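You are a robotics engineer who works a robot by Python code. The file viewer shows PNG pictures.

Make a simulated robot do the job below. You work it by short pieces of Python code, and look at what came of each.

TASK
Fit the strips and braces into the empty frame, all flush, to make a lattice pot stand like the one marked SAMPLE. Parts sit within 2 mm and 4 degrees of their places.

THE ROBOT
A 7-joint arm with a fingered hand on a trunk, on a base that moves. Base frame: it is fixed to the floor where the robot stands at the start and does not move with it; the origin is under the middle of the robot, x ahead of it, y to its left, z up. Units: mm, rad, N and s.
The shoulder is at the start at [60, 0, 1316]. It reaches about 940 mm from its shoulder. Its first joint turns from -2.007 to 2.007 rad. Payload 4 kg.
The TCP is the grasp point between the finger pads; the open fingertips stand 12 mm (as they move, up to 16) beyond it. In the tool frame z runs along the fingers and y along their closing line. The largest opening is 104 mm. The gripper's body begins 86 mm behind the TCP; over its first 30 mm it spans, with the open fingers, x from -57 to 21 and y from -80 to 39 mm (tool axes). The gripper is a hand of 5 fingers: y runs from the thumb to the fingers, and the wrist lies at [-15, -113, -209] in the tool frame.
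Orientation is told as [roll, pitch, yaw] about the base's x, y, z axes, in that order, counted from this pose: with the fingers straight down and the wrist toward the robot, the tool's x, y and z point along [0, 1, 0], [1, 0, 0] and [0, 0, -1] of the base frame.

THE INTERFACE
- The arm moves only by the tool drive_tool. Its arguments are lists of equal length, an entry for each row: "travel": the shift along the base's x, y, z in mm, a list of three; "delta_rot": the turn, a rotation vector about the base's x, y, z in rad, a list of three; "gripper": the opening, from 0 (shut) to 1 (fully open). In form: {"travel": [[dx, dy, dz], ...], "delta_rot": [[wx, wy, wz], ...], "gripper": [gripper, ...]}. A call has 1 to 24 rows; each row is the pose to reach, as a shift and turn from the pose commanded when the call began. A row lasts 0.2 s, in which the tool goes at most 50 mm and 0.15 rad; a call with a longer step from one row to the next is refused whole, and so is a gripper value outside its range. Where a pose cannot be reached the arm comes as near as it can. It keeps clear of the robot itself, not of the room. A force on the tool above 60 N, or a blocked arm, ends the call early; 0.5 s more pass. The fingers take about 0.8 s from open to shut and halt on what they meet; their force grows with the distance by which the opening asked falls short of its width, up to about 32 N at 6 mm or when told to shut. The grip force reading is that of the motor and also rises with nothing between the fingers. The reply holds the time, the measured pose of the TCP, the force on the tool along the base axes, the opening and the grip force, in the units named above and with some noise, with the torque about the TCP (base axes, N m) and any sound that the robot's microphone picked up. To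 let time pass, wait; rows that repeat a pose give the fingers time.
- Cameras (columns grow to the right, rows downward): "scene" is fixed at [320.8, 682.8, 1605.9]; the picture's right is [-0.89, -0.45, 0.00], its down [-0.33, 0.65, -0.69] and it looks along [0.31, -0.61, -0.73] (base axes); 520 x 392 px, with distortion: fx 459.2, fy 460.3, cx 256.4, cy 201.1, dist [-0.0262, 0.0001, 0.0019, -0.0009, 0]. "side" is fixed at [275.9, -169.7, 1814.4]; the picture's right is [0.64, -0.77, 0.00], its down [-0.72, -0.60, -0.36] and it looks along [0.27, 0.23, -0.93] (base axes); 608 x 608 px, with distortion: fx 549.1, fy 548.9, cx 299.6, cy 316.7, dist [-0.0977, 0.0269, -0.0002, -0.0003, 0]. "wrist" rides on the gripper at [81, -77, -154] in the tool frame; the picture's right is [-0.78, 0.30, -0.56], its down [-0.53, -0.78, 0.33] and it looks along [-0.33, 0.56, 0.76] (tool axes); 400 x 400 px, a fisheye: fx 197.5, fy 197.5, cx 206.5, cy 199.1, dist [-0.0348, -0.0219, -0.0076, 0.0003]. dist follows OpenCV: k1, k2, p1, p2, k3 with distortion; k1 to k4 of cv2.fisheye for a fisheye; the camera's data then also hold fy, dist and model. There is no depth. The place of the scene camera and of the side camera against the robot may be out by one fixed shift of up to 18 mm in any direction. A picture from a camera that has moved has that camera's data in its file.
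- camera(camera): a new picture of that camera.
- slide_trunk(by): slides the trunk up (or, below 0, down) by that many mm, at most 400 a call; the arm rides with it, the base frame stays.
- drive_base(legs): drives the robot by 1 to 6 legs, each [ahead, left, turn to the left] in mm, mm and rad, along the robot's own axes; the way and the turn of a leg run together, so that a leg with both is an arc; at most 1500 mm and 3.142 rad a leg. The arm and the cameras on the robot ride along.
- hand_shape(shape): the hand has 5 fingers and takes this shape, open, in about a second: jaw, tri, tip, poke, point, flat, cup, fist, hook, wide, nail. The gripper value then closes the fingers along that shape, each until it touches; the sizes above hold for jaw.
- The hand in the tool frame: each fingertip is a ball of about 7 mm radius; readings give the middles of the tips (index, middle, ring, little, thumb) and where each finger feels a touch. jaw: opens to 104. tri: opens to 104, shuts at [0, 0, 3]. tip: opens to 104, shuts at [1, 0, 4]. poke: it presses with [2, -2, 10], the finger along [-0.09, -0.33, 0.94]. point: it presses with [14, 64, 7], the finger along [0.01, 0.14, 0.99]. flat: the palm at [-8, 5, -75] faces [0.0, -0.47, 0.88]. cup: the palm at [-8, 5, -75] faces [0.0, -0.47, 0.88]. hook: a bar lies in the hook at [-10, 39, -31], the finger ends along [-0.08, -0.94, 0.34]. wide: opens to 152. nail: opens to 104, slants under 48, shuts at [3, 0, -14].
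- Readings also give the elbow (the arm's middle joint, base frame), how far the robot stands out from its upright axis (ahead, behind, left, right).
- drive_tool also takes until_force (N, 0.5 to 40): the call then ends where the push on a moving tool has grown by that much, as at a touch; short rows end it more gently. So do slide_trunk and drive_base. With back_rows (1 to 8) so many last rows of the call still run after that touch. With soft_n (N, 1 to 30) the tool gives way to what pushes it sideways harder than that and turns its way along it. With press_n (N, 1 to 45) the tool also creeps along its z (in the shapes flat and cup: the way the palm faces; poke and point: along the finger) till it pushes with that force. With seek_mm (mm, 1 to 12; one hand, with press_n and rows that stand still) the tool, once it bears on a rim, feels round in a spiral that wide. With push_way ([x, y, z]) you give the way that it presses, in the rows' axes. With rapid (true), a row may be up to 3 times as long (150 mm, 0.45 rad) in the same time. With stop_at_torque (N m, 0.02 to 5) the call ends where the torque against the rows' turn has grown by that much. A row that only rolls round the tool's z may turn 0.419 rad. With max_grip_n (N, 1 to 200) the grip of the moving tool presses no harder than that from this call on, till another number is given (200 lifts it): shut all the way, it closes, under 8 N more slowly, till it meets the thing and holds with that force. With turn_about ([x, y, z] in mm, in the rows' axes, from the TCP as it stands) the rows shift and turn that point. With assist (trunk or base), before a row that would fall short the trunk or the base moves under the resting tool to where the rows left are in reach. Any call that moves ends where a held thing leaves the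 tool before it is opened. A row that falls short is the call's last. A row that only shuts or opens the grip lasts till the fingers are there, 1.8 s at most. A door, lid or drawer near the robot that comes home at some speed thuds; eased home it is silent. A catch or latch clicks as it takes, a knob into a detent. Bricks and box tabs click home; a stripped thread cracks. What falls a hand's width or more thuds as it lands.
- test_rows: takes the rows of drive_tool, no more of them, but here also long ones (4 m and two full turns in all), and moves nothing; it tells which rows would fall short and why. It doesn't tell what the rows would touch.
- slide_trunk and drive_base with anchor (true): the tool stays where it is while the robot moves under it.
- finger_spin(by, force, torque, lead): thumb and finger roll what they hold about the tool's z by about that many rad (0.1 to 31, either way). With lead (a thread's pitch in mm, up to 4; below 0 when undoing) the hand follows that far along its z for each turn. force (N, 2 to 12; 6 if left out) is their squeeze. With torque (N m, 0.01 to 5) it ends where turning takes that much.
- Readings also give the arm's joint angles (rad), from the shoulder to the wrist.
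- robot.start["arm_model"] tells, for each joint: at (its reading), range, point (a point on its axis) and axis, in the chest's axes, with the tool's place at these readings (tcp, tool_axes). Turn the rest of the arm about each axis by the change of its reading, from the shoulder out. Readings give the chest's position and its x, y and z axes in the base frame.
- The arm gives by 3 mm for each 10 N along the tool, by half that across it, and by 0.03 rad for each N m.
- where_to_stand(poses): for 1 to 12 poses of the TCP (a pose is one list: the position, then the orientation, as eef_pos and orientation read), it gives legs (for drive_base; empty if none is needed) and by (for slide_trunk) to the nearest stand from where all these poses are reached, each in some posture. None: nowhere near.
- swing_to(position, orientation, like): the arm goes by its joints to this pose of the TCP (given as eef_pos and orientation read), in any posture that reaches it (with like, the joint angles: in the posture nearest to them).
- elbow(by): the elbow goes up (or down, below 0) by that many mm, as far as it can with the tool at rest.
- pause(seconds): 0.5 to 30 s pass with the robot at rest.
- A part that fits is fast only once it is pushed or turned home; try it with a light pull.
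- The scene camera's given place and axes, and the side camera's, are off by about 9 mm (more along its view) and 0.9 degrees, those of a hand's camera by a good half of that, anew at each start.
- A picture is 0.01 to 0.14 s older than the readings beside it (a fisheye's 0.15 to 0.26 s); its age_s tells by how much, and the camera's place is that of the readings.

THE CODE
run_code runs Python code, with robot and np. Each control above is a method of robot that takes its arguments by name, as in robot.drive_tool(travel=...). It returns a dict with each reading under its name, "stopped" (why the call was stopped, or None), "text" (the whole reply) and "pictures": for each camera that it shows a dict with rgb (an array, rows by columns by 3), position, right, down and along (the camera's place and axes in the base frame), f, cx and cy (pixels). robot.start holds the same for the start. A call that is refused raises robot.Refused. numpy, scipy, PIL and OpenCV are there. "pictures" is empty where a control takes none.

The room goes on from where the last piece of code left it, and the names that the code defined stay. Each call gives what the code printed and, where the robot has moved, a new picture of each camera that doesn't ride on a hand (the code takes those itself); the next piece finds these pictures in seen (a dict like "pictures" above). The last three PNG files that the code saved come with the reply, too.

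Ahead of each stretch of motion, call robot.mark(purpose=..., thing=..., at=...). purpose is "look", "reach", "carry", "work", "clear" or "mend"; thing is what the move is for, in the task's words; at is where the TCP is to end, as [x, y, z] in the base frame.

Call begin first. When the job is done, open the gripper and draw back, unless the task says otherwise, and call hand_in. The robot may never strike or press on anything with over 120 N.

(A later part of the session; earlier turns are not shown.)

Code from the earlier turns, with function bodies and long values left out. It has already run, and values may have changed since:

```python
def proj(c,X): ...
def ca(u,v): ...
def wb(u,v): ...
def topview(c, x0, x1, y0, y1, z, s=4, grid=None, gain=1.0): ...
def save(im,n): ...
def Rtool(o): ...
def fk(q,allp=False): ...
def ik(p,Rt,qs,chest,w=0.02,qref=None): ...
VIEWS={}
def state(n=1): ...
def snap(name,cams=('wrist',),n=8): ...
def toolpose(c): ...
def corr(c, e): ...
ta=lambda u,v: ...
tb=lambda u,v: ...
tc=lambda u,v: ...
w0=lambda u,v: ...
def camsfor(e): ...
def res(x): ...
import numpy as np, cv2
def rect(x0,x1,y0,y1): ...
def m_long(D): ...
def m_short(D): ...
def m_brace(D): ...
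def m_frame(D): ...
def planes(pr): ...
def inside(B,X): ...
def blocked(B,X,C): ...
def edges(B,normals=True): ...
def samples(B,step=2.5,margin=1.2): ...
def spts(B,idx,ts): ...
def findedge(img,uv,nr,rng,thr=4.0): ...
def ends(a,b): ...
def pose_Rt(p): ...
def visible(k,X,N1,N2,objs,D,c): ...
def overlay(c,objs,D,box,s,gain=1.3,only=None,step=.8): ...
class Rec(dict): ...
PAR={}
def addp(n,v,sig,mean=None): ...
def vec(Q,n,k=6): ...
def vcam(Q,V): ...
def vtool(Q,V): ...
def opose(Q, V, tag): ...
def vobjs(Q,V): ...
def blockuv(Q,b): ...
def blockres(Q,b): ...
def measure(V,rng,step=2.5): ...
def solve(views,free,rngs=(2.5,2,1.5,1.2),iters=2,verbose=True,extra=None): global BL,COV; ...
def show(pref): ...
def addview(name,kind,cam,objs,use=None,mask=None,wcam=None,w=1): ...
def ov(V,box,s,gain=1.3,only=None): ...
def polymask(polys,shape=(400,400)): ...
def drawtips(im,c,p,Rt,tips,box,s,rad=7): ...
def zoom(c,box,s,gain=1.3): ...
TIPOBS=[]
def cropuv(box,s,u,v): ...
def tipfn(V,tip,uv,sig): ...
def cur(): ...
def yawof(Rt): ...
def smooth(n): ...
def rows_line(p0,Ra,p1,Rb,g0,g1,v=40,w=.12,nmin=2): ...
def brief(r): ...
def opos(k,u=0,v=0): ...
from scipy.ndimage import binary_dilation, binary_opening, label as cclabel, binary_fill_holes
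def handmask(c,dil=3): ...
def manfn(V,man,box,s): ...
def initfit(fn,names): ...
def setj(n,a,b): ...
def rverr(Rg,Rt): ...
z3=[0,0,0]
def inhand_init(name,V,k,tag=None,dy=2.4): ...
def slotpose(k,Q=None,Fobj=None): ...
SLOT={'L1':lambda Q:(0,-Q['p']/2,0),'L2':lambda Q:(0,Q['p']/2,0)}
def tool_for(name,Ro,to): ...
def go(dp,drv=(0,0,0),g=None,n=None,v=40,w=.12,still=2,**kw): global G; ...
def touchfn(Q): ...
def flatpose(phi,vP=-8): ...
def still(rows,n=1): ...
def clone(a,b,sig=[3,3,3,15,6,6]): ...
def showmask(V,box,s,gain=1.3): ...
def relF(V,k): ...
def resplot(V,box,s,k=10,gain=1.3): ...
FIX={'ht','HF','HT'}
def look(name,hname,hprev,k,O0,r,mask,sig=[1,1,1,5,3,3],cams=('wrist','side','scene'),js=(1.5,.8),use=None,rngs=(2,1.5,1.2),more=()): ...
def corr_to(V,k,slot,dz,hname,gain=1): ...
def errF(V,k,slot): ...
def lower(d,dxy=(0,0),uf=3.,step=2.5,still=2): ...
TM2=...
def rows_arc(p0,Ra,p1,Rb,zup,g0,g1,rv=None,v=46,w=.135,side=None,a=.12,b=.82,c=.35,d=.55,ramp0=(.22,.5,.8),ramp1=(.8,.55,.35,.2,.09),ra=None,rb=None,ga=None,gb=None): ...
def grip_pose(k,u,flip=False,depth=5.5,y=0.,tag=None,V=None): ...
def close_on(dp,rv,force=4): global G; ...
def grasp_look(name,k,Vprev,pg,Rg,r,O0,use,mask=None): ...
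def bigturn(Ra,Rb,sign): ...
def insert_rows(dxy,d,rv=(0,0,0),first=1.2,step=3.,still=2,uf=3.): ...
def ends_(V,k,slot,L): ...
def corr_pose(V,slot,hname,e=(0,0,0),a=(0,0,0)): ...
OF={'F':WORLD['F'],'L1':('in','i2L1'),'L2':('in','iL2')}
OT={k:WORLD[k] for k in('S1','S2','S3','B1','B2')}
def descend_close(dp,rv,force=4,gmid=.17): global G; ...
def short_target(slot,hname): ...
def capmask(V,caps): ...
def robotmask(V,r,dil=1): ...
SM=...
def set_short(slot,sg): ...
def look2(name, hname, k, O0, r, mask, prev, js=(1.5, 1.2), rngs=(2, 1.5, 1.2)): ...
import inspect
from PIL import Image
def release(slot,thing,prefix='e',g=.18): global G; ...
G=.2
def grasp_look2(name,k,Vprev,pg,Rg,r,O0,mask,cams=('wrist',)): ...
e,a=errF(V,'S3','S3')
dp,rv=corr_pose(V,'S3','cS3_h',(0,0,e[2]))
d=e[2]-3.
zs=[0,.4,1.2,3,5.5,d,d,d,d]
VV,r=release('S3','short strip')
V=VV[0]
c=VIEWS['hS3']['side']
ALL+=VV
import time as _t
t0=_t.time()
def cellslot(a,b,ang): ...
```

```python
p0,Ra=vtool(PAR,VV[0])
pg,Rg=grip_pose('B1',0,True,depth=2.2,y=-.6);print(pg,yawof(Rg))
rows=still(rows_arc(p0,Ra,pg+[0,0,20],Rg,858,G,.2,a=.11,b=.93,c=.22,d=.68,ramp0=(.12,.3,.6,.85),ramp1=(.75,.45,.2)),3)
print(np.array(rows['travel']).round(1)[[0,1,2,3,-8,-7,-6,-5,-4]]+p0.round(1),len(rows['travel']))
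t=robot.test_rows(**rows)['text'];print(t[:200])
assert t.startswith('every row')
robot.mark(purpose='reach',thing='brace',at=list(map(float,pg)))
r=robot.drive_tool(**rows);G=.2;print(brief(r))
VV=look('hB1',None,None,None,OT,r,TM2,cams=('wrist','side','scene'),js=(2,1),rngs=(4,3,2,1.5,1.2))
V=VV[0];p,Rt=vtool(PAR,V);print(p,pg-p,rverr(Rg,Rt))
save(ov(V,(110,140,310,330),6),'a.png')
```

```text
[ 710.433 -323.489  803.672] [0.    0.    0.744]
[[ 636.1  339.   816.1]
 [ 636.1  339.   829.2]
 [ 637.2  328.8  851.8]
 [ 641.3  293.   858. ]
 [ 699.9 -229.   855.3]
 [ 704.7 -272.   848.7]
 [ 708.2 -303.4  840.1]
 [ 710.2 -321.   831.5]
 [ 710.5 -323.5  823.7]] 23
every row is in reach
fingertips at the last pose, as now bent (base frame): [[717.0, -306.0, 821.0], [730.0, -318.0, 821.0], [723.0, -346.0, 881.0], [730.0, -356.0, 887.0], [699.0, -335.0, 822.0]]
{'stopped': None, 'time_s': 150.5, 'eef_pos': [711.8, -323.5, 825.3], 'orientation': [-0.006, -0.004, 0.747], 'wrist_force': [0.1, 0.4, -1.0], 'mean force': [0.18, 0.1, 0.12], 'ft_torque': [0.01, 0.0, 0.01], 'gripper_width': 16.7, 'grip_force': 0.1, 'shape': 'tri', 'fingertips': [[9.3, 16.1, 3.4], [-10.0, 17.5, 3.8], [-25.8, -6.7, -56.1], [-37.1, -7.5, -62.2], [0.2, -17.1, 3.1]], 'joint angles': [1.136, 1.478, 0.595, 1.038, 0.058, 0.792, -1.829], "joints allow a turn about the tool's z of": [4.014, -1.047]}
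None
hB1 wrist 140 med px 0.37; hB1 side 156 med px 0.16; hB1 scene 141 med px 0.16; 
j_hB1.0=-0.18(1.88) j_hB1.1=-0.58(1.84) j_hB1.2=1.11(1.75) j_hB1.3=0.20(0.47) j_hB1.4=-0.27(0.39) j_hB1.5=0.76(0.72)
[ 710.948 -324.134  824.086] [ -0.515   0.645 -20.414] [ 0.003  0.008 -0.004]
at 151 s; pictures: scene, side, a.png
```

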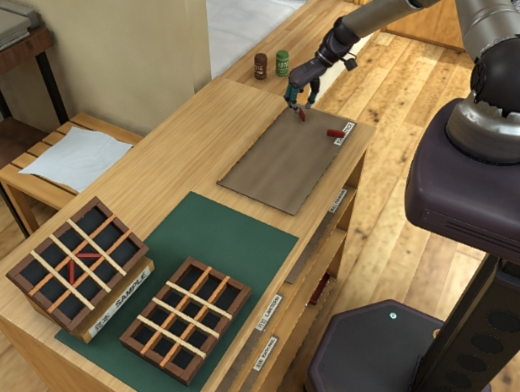

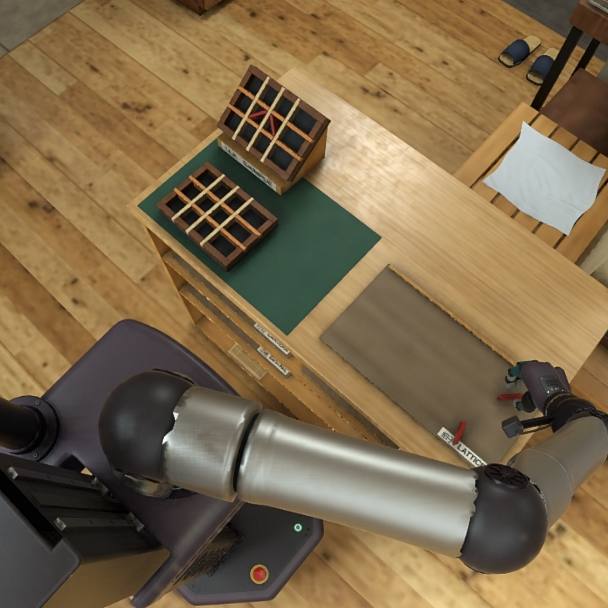

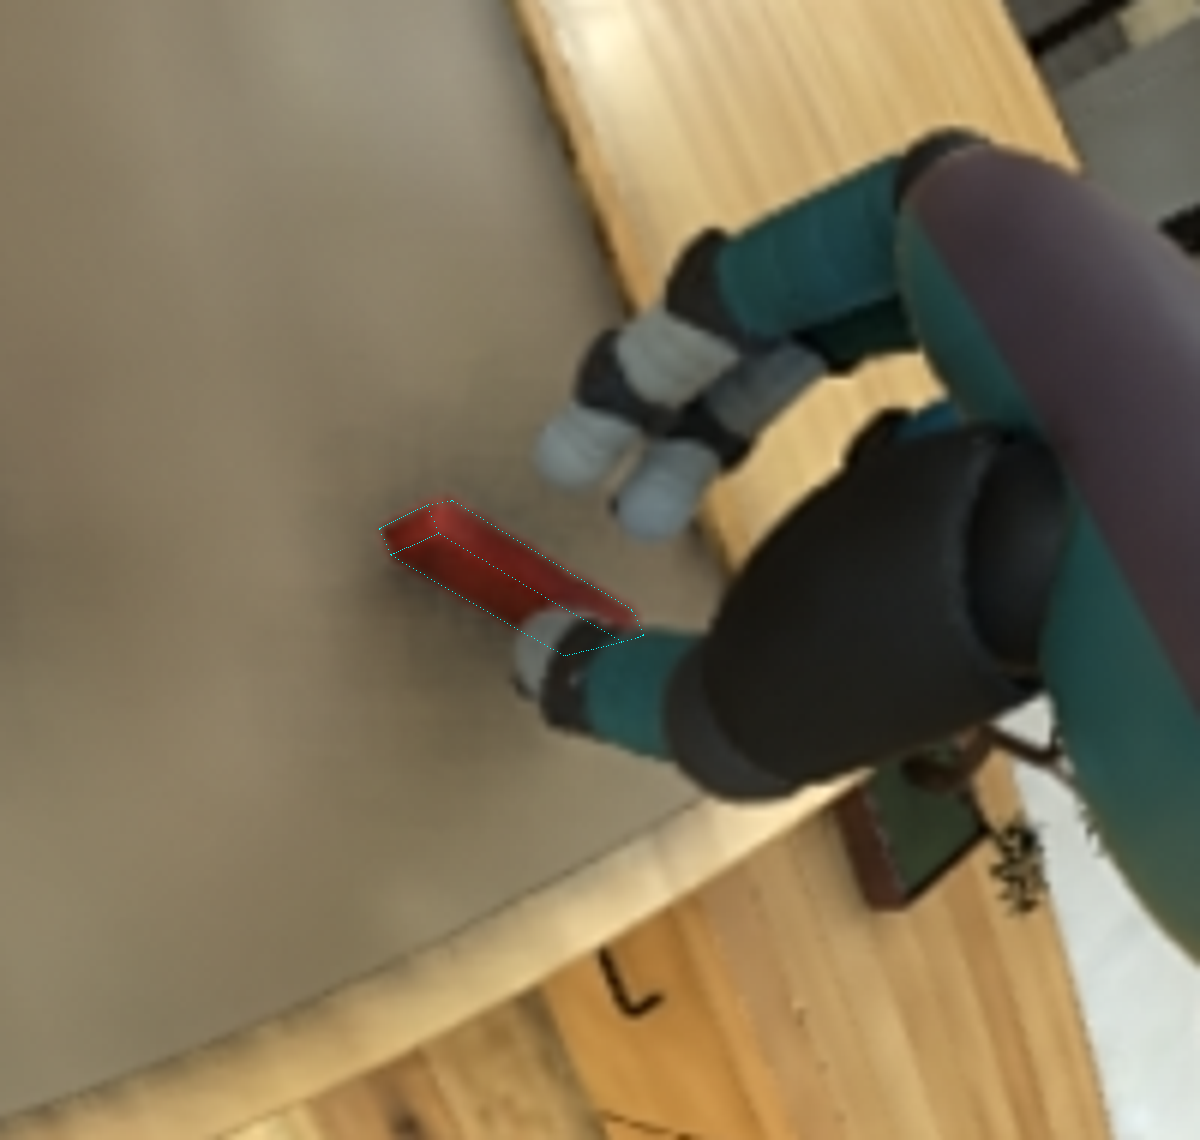

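```python
ALL+=VV
BV=[x for x in ALL if any(k in x['objs'] and x['objs'][k][0]=='tray' for k in('B1','B2'))]
solve(BV,lambda n:n.startswith(('B1.','B2.','j_hB1.','j_hS2.','j_hS3.','j_hS1.')) or n in('LB','wb','kb','HB'),rngs=(1.5,1.2),verbose=False)
show(lambda n:n.startswith(('B1.','B2.','j_hB1.')) or n in('LB','wb','kb','HB'))
pg,Rg=grip_pose('B1',0,True,depth=2.2,y=-.4);p,Rt=vtool(PAR,V);dp,rv=pg-p,rverr(Rg,Rt);print(dp,rv)
sz=[.15,.5,.82,.97,1,1,1];sh=[.5,1,1,1,1,1,1];gs=[G,G,.19,.17,.16,.16,.16]
r=robot.drive_tool(travel=[[float(dp[0]*a),float(dp[1]*a),float(dp[2]*b)] for a,b in zip(sh,sz)],delta_rot=[list(map(float,rv*a)) for a in sh],gripper=gs);G=.16;print(brief(r))
VV=look('kB1',None,None,None,OT,r,TM2,cams=('wrist','side','scene'),js=(2,1),rngs=(3,2,1.5,1.2))
V=VV[0];p,Rt=vtool(PAR,V);print(p,pg-p,rverr(Rg,Rt),Rt.T@(opose(PAR,V,OT['B1'])[1]-p))
save(ov(V,(150,170,270,270),10),'a.png')
```

```text
LB=48.48(0.47) wb=6.72(0.18) kb=3.75(0.45) HB=18.78(0.29) B1.x=709.95(0.39) B1.y=-323.92(0.35) B1.a=-82.20(1.19) B2.x=589.89(0.22) B2.y=-286.63(0.15) B2.a=23.61(0.62) j_hB1.0=-0.19(1.89) j_hB1.1=-0.52(1.85) j_hB1.2=0.73(1.83) j_hB1.3=0.28(0.49) j_hB1.4=-0.28(0.42) j_hB1.5=0.63(0.77)
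[ -0.763   0.54  -20.376] [0.003 0.008 0.001]
{'stopped': None, 'time_s': 152.4, 'eef_pos': [711.4, -322.7, 805.5], 'orientation': [0.006, 0.004, 0.747], 'wrist_force': [-0.3, -0.3, -0.7], 'mean force': [0.19, -0.23, 0.2], 'ft_torque': [0.01, -0.01, -0.01], 'gripper_width': 15.3, 'grip_force': 0.0, 'shape': 'tri', 'fingertips': [[9.3, 15.4, 3.8], [-9.4, 15.8, 3.5], [-25.8, -6.7, -56.1], [-37.1, -7.5, -62.2], [0.2, -17.1, 3.1]], 'joint angles': [1.121, 1.525, 0.586, 0.993, 0.054, 0.798, -1.833], "joints allow a turn about the tool's z of": [4.014, -0.873]}
None
kB1 wrist 133 med px 0.40; kB1 side 135 med px 0.14; kB1 scene 125 med px 0.23; 
j_kB1.0=-0.27(1.90) j_kB1.1=-0.11(1.86) j_kB1.2=0.85(1.71) j_kB1.3=-0.36(0.42) j_kB1.4=-0.50(0.36) j_kB1.5=0.41(0.65)
[ 709.685 -322.253  804.482] [ 0.561 -1.399 -0.902] [-0.003 -0.006  0.001] [-1.4   -0.942 -1.305]
at 152 s; pictures: scene, side, a.png
```

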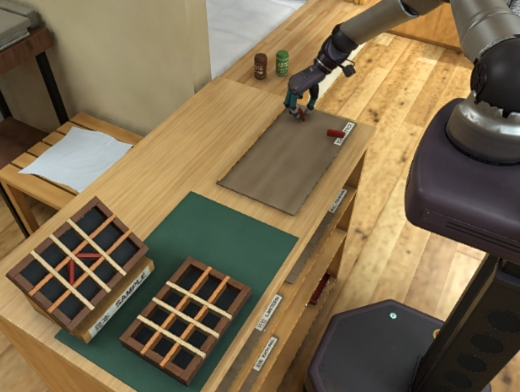

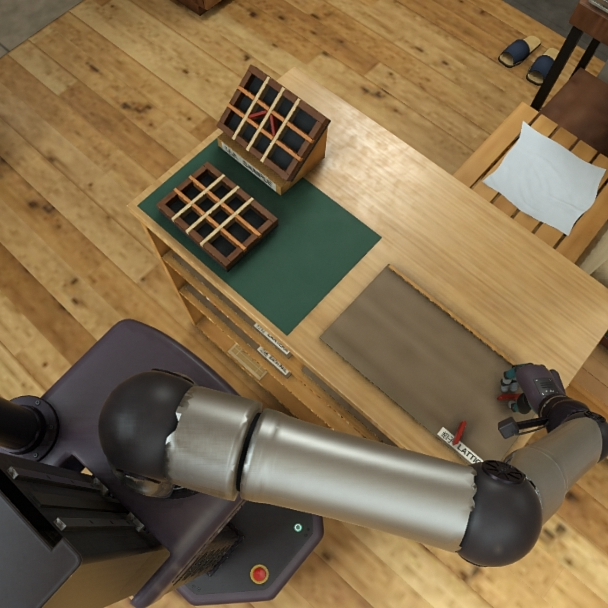

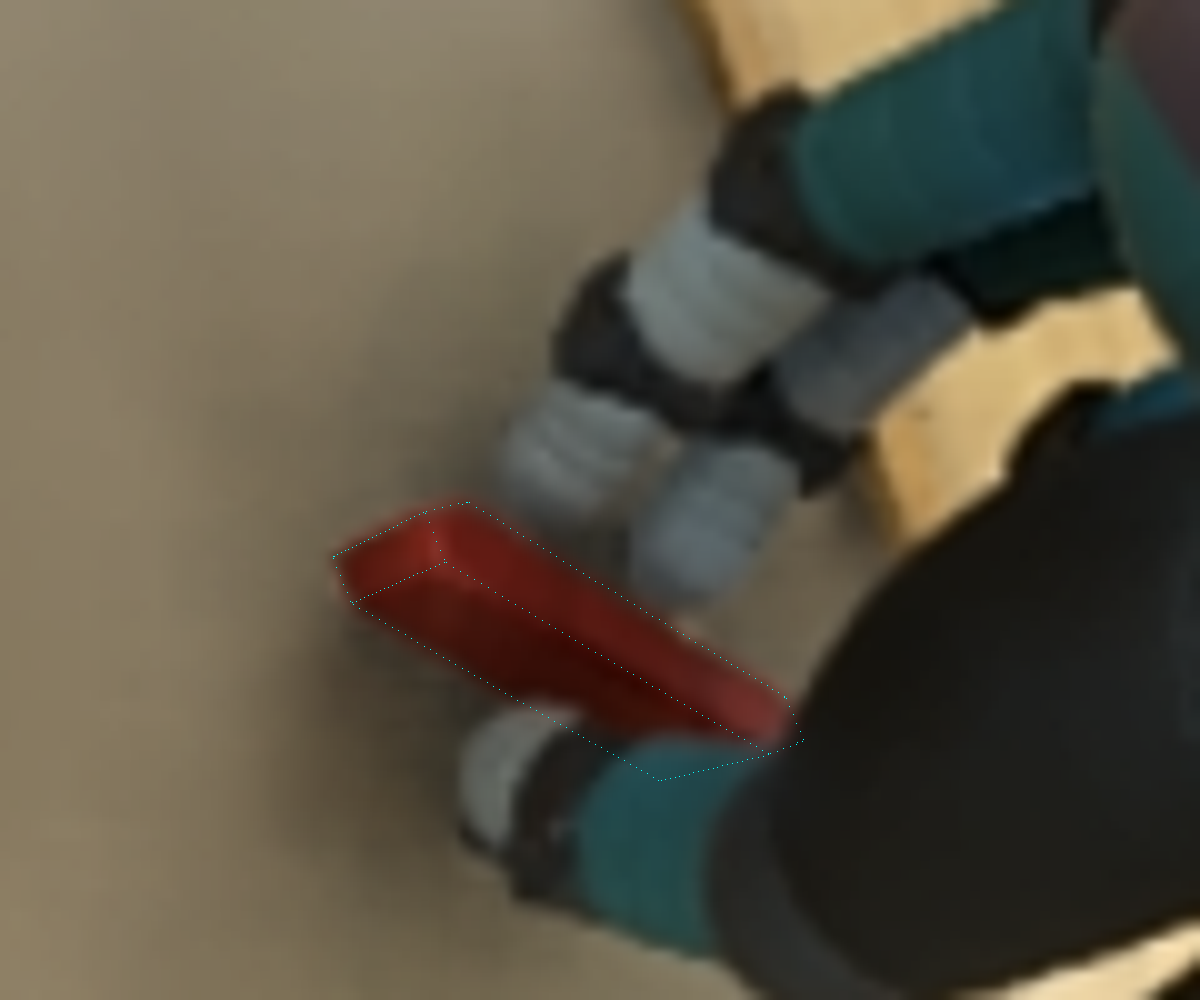

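```python
ALL+=VV;Vp=V
dp=pg-p;dp[2]=-1.2
s=[.7,1,1,1,1,1];gs=[G,.14,.115,0,0,0]
r=robot.drive_tool(travel=[list(map(float,dp*a)) for a in s],delta_rot=[z3]*6,gripper=gs,max_grip_n=4);G=0;print(brief(r))
O=dict(OT);O.pop('B1')
VV=grasp_look2('gB1','B1',Vp,pg,Rg,r,O,SM,cams=('wrist','side','scene'))
Vg=VV[0];print(vec(PAR,'gB1_h').round(2))
save(ov(Vg,(150,170,270,270),10),'a.png');save(showmask(Vg,(150,170,270,270),10),'b.png') if False else None
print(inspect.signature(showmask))
```

```text
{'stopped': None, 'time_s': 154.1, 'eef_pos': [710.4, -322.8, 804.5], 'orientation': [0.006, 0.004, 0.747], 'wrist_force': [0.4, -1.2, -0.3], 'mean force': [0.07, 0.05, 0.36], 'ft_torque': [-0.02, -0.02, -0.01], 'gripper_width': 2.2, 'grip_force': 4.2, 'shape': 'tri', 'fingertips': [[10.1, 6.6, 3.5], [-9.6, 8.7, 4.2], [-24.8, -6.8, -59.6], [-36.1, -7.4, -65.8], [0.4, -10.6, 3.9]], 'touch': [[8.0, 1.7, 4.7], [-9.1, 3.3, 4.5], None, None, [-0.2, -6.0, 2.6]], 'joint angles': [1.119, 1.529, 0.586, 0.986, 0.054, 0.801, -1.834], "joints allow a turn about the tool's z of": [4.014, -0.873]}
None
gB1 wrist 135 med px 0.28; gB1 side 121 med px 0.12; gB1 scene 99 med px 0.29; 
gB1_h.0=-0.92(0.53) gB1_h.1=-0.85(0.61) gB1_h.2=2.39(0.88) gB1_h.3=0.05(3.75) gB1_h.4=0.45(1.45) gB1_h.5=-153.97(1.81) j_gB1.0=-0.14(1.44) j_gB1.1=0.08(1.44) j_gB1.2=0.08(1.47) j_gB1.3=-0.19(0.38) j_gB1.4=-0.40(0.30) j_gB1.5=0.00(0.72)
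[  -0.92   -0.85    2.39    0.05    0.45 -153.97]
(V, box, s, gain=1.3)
at 154 s; pictures: scene, side, a.png
```

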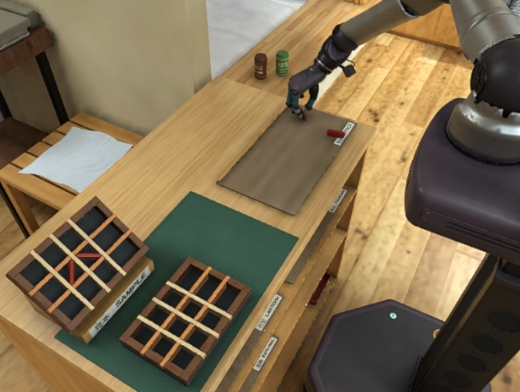

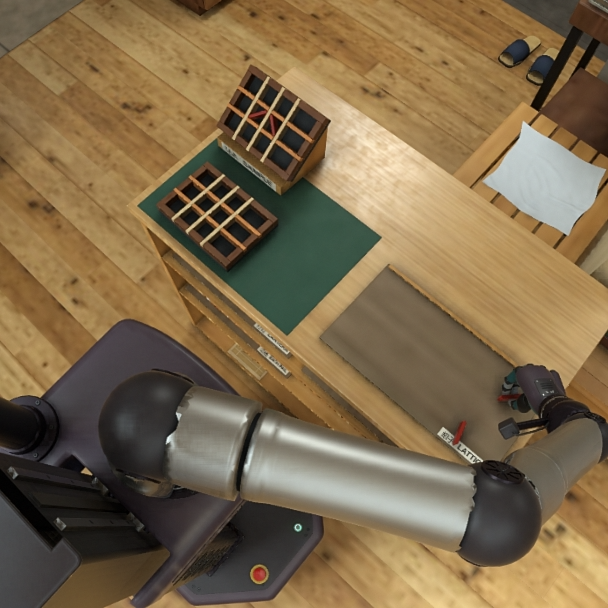

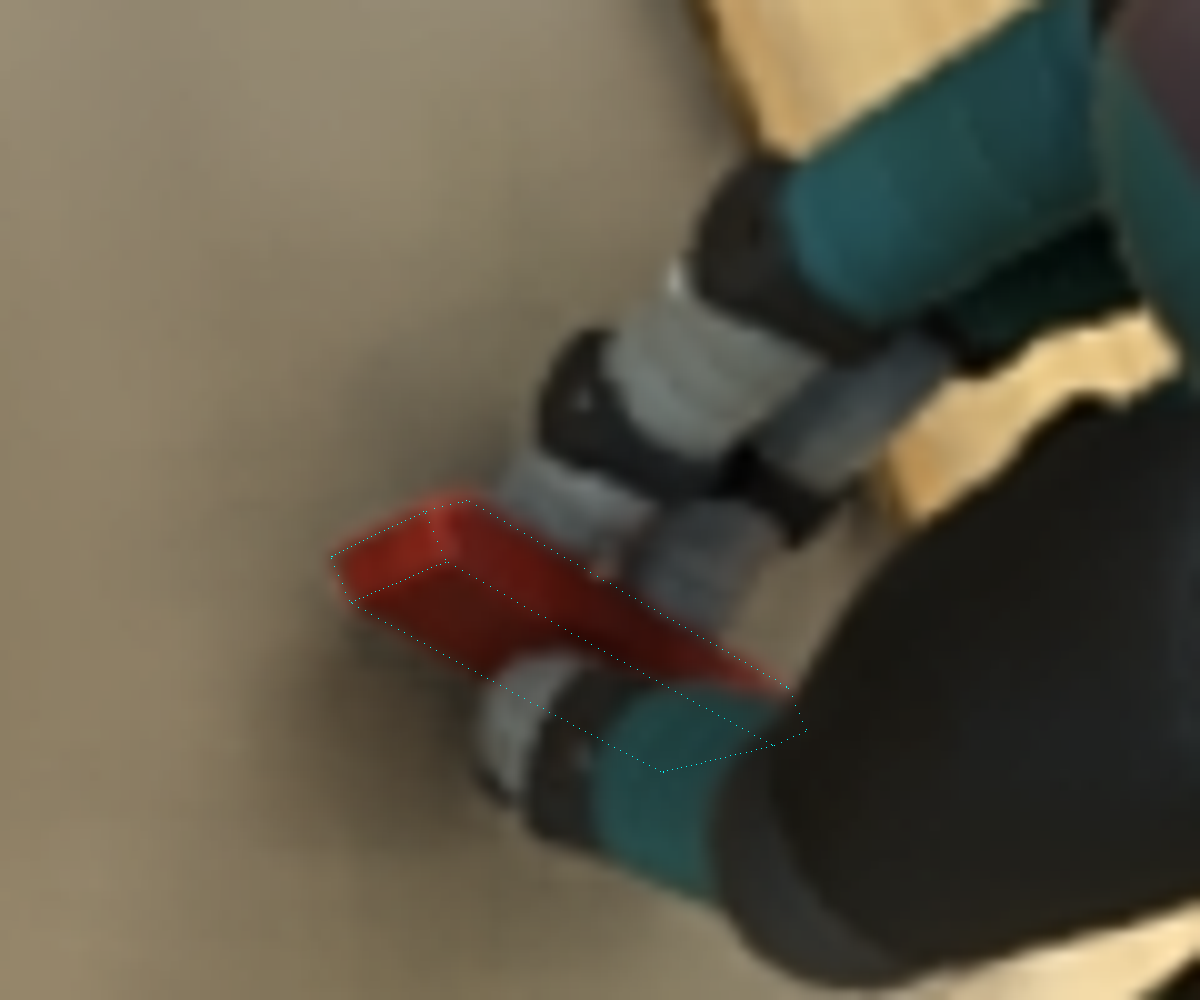

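```python
save(showmask(Vg,(150,170,270,270),10),'a.png')
print(type(SM), getattr(SM,'shape',None))
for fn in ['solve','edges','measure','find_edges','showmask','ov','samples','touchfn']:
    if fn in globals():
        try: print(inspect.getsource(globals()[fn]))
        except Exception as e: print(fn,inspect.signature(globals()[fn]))
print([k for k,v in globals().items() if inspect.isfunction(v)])
```

```text
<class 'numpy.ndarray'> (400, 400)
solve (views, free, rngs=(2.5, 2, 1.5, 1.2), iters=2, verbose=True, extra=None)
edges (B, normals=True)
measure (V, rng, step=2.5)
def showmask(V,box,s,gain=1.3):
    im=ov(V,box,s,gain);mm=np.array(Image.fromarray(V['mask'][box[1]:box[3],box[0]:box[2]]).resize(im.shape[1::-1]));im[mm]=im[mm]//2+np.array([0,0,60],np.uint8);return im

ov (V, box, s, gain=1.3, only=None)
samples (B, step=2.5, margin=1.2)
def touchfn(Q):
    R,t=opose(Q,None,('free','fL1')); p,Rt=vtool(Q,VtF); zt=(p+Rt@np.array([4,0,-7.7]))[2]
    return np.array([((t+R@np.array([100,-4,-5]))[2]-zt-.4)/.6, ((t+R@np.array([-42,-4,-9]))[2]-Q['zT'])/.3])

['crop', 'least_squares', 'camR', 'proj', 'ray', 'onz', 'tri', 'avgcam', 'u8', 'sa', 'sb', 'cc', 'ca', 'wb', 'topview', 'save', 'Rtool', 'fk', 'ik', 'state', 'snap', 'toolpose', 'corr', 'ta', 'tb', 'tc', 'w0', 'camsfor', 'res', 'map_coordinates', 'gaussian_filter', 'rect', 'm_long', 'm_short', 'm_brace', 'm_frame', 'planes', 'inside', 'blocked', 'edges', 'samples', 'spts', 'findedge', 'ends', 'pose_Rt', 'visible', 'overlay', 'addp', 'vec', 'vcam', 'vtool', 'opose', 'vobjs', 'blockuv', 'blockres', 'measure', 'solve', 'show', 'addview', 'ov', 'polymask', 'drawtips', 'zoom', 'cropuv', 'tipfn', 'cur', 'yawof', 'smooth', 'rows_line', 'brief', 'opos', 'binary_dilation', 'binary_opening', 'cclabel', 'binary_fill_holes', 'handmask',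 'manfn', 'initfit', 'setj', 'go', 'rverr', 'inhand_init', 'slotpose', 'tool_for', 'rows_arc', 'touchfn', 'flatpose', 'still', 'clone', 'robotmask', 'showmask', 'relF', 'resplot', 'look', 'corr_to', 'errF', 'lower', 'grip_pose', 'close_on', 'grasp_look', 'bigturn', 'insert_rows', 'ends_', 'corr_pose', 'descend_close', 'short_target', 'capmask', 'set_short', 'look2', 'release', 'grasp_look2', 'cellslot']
at 154 s; pictures: a.png
```

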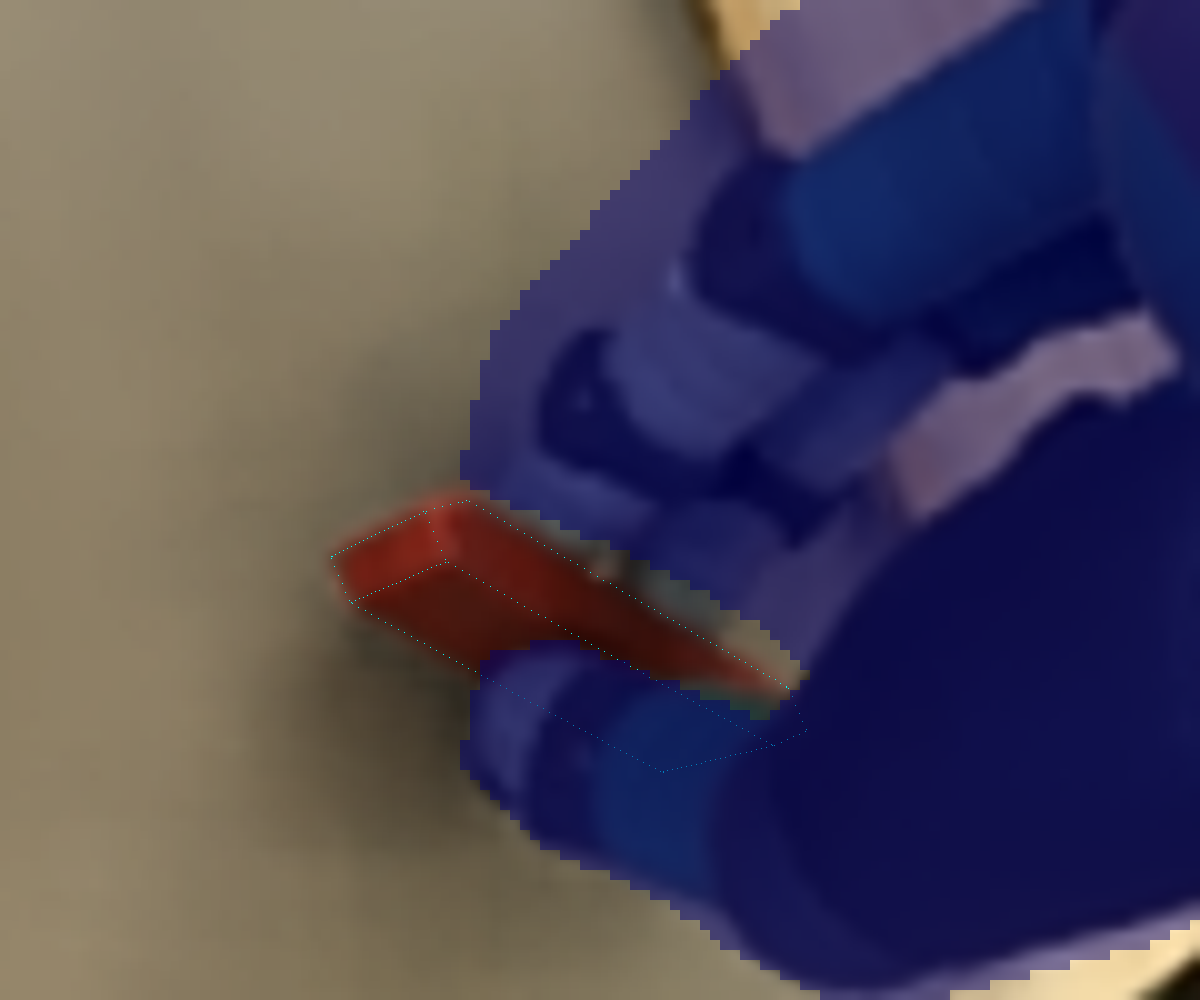

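```python
OT.pop('B1',None)
Ro,to=slotpose('B1');pt,Rtt=tool_for('gB1_h',Ro,to);print(pt,yawof(Rtt))
p0,Ra=vtool(PAR,Vg)
rows=still(rows_arc(p0,Ra,pt+[0,0,23.5],Rtt,848,0,0,v=44,a=.12,b=.92,c=.24,d=.75,ramp0=(.12,.3,.6,.85),ramp1=(.75,.45,.2)),3)
print(len(rows['travel']),(np.array(rows['travel'])+p0).round(1)[[0,1,2,3,-7,-6,-5,-4]])
t=robot.test_rows(**rows)['text'];assert t.startswith('every row'),t
robot.mark(purpose='carry',thing='brace',at=list(map(float,pt)))
r=robot.drive_tool(**rows);print(brief(r))
VV=look('aB1','aB1_h','gB1_h','B1',OF,r,SM,sig=[1,.7,1,4,2.5,3],rngs=(3,2,1.5,1.2));HV=list(VV)
V=VV[0];errF(V,'B1','B1')
save(ov(V,(140,150,280,280),9),'a.png')
save(ov(VV[1],(175,175,245,235),16),'b.png');save(ov(VV[2],(145,285,215,355),16),'c.png')
```

```text
[639.702 404.657 807.703] [-0.005  0.     0.707]
25 [[ 709.4 -323.8  808.1]
 [ 709.4 -323.8  820.7]
 [ 708.2 -312.   841.1]
 [ 704.9 -277.3  848. ]
 [ 644.7  352.2  846.9]
 [ 641.7  383.4  843.2]
 [ 640.   401.6  838.1]
 [ 639.7  404.7  831.2]]
Traceback (most recent call last):
  File "code97", line 6, in <module>
    t=robot.test_rows(**rows)['text'];assert t.startswith('every row'),t
      ~~~~~~~~~~~~~~~^^^^^^^^
Refused: travel must be a list of 1 to 24 entries
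at 154 s; pictures: none, as the robot has not moved
```

```python
rows=still(rows_arc(p0,Ra,pt+[0,0,23.5],Rtt,848,0,0,v=46.5,a=.12,b=.92,c=.24,d=.75,ramp0=(.12,.3,.6,.85),ramp1=(.75,.45,.2)),3)
print(len(rows['travel']))
t=robot.test_rows(**rows)['text'];assert t.startswith('every row'),t
robot.mark(purpose='carry',thing='brace',at=list(map(float,pt)))
r=robot.drive_tool(**rows);print(brief(r))
VV=look('aB1','aB1_h','gB1_h','B1',OF,r,SM,sig=[1,.7,1,4,2.5,3],rngs=(3,2,1.5,1.2));HV=list(VV)
V=VV[0];errF(V,'B1','B1')
save(ov(V,(140,150,280,280),9),'a.png')
save(ov(VV[1],(175,175,245,235),16),'b.png');save(ov(VV[2],(145,285,215,355),16),'c.png')
```

```text
24
{'stopped': None, 'time_s': 159.8, 'eef_pos': [642.2, 403.9, 830.6], 'orientation': [-0.006, 0.001, 0.706], 'wrist_force': [0.6, 0.2, -0.3], 'mean force': [0.12, -0.14, -0.05], 'ft_torque': [0.0, 0.0, 0.03], 'gripper_width': 0.5, 'grip_force': 3.7, 'shape': 'tri', 'fingertips': [[8.6, 6.0, 4.3], [-9.6, 8.7, 4.2], [-24.6, -4.8, -62.0], [-36.8, -6.1, -66.6], [-0.3, -11.1, 2.8]], 'touch': [[8.8, 1.5, 4.1], [-10.0, 2.8, 3.8], None, None, [-0.8, -5.6, 2.5]], 'joint angles': [-0.112, 1.485, 0.867, 1.655, 0.702, -0.707, -1.47], "joints allow a turn about the tool's z of": [4.538, -3.142]}
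None
aB1 wrist 1194 med px 0.18; aB1 side 504 med px 0.13; aB1 scene 1036 med px 0.15; 
aB1_h.0=-1.34(0.32) aB1_h.1=-0.58(0.44) aB1_h.2=2.41(0.63) aB1_h.3=-4.47(2.75) aB1_h.4=-1.36(2.16) aB1_h.5=-150.45(1.38) j_aB1.0=1.68(1.01) j_aB1.1=0.39(1.15) j_aB1.2=-0.40(0.72) j_aB1.3=-0.52(0.21) j_aB1.4=0.79(0.23) j_aB1.5=-0.00(0.21)
B1: along 0.37 across -0.00 up 23.20 | roll -0.044 pitch -0.018 yaw 0.036
at 160 s; pictures: scene, side, a.png, b.png, c.png
```

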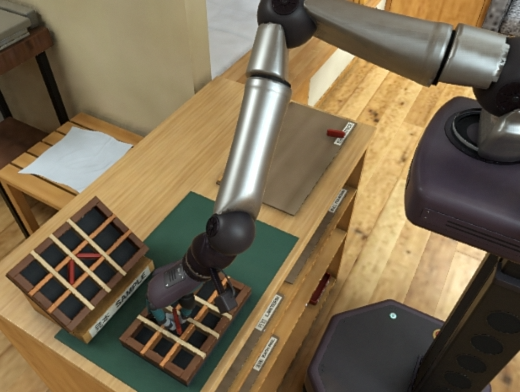

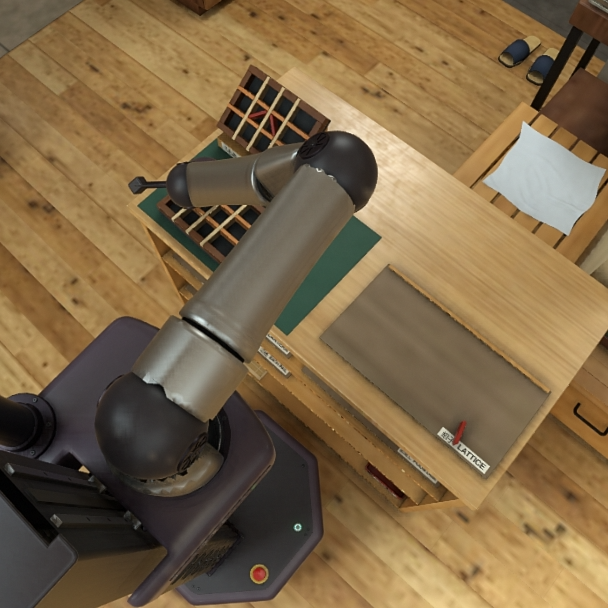

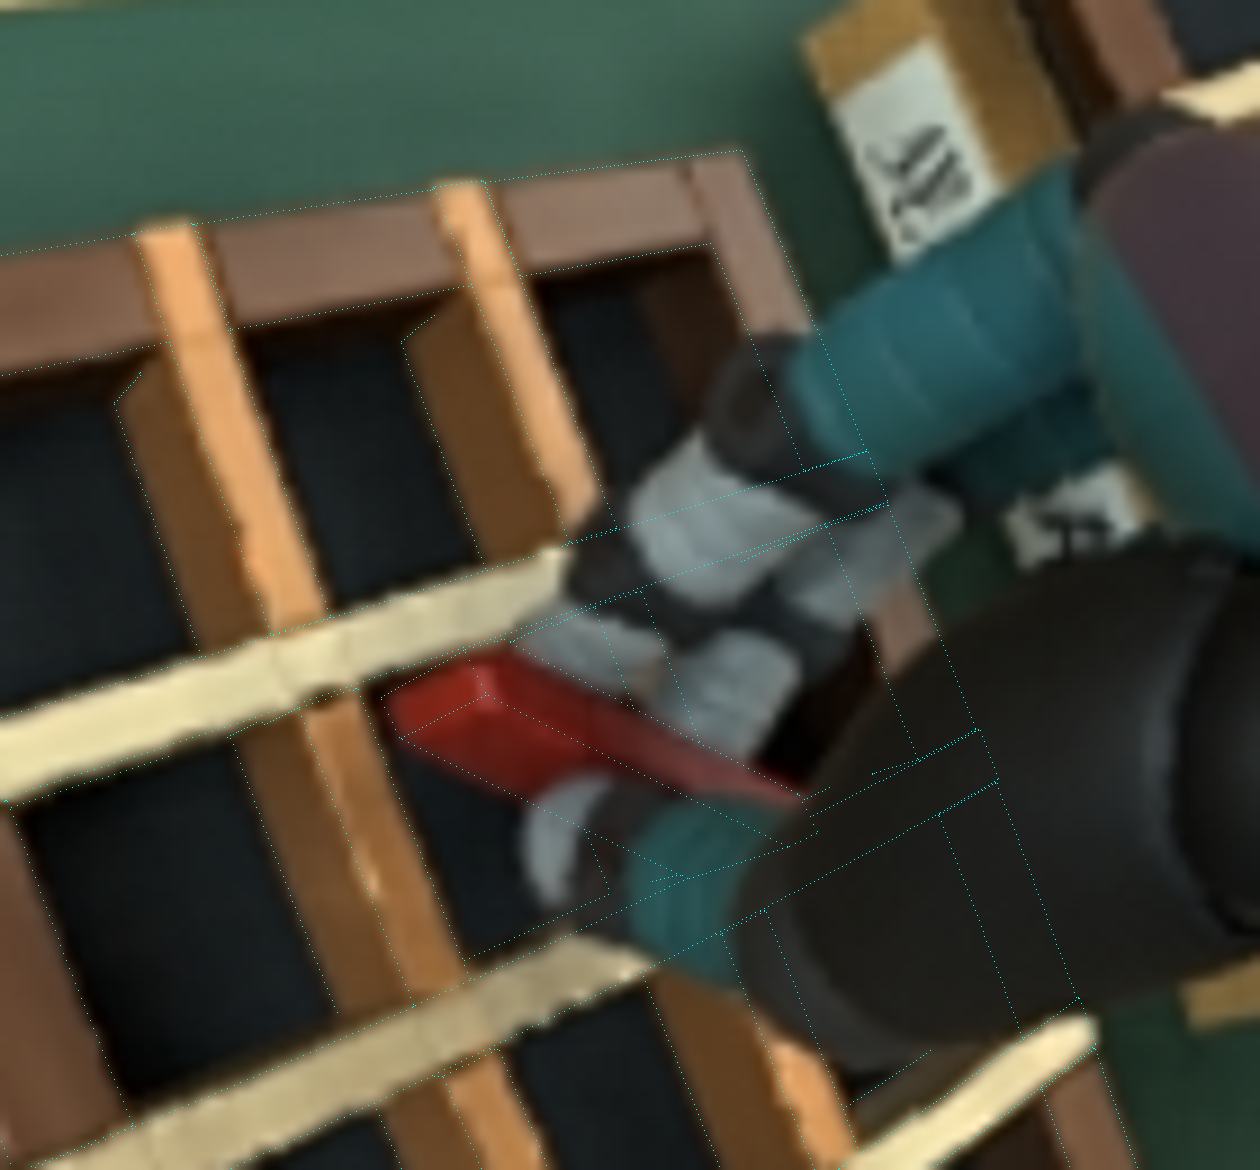

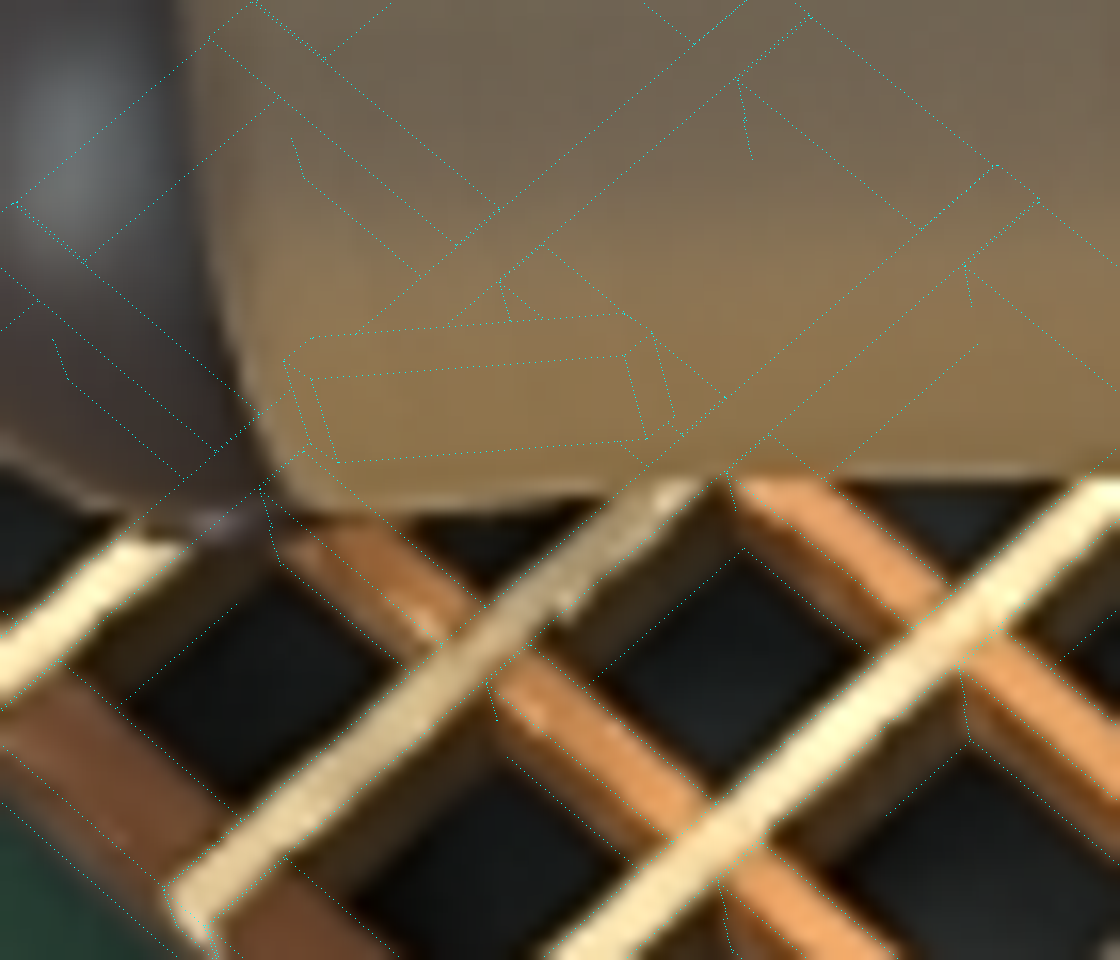

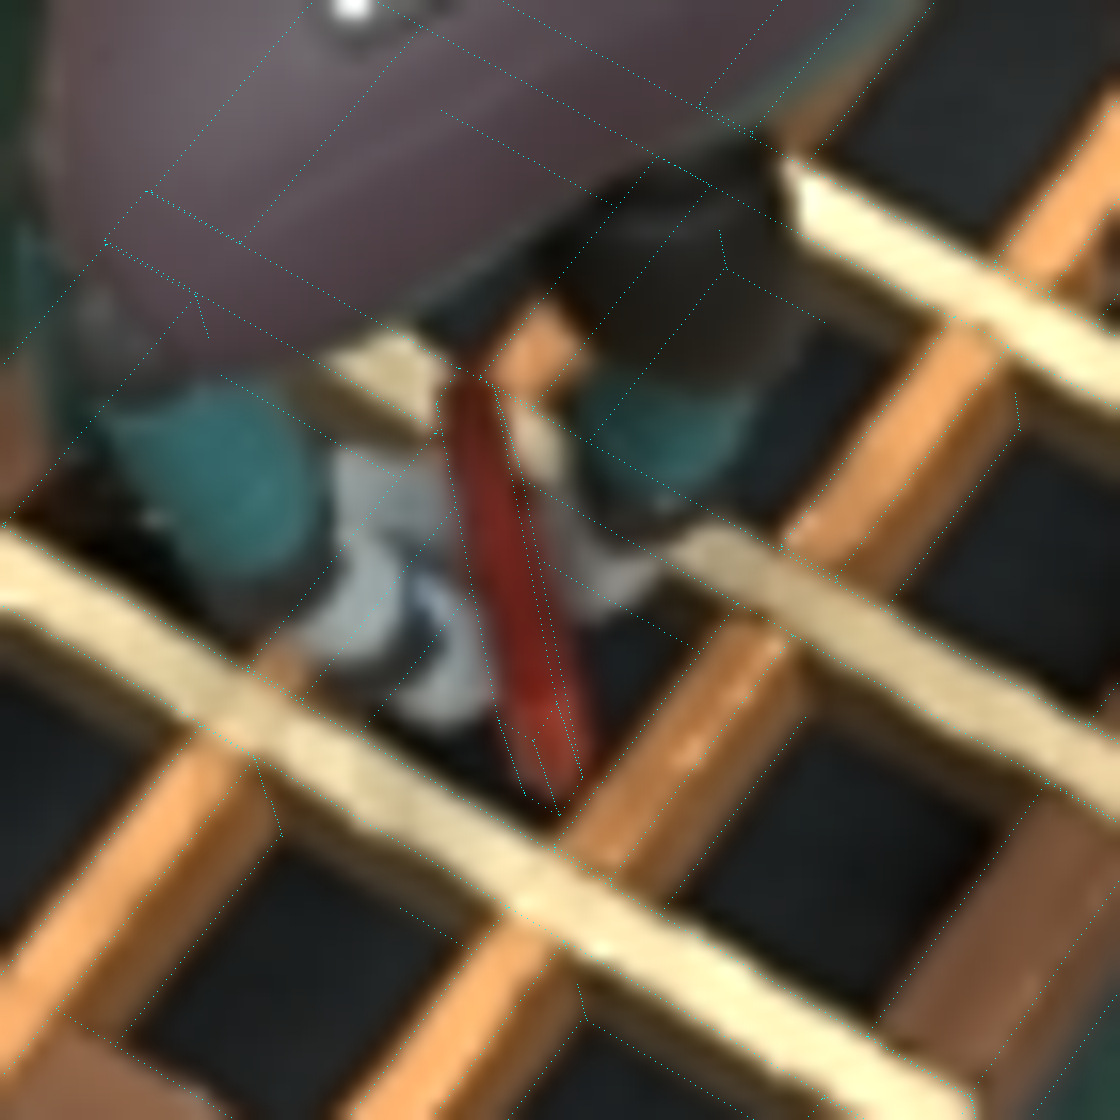

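```python
import cv2
def objmask(W,k,grow=2):
    R,t=opose(PAR,W,W['objs'][k]);L,w,H,kb=PAR['LB'],PAR['wb'],PAR['HB'],PAR['kb']
    P=np.array([[x,y,z] for x,y in[(L/2,0),(-L/2,0),(L/2-kb,w/2),(L/2-kb,-w/2),(-L/2+kb,w/2),(-L/2+kb,-w/2)] for z in(0,-H)])@R.T+t
    uv=proj(vcam(PAR,W),P);m=np.zeros(W['mask'].shape,np.uint8)
    cv2.fillConvexPoly(m,cv2.convexHull(np.round(uv).astype(np.int32)),1)
    return binary_dilation(m>0,iterations=grow)
W=VV[2];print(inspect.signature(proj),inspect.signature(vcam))
om=objmask(W,'B1');print((W['mask']&om).sum(),om.sum())
W['mask']=W['mask']&~om
pre=('j_aB1.','aB1_h.')
solve(VV,lambda n:n.startswith(pre),rngs=(1.5,1.2,1.2));show(lambda n:n.startswith(pre))
errF(V,'B1','B1')
save(showmask(W,(160,295,200,345),24),'c.png');save(ov(V,(170,205,240,255),18),'a.png')
```

```text
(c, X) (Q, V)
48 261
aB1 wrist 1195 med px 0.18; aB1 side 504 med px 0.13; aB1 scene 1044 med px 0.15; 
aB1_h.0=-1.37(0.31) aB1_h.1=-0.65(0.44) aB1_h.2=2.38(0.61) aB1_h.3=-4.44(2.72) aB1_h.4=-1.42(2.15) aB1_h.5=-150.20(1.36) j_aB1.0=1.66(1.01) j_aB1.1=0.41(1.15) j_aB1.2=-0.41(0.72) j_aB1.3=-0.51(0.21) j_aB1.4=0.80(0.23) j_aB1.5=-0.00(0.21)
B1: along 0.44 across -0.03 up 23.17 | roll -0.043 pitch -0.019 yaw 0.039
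at 160 s; pictures: c.png, a.png
```

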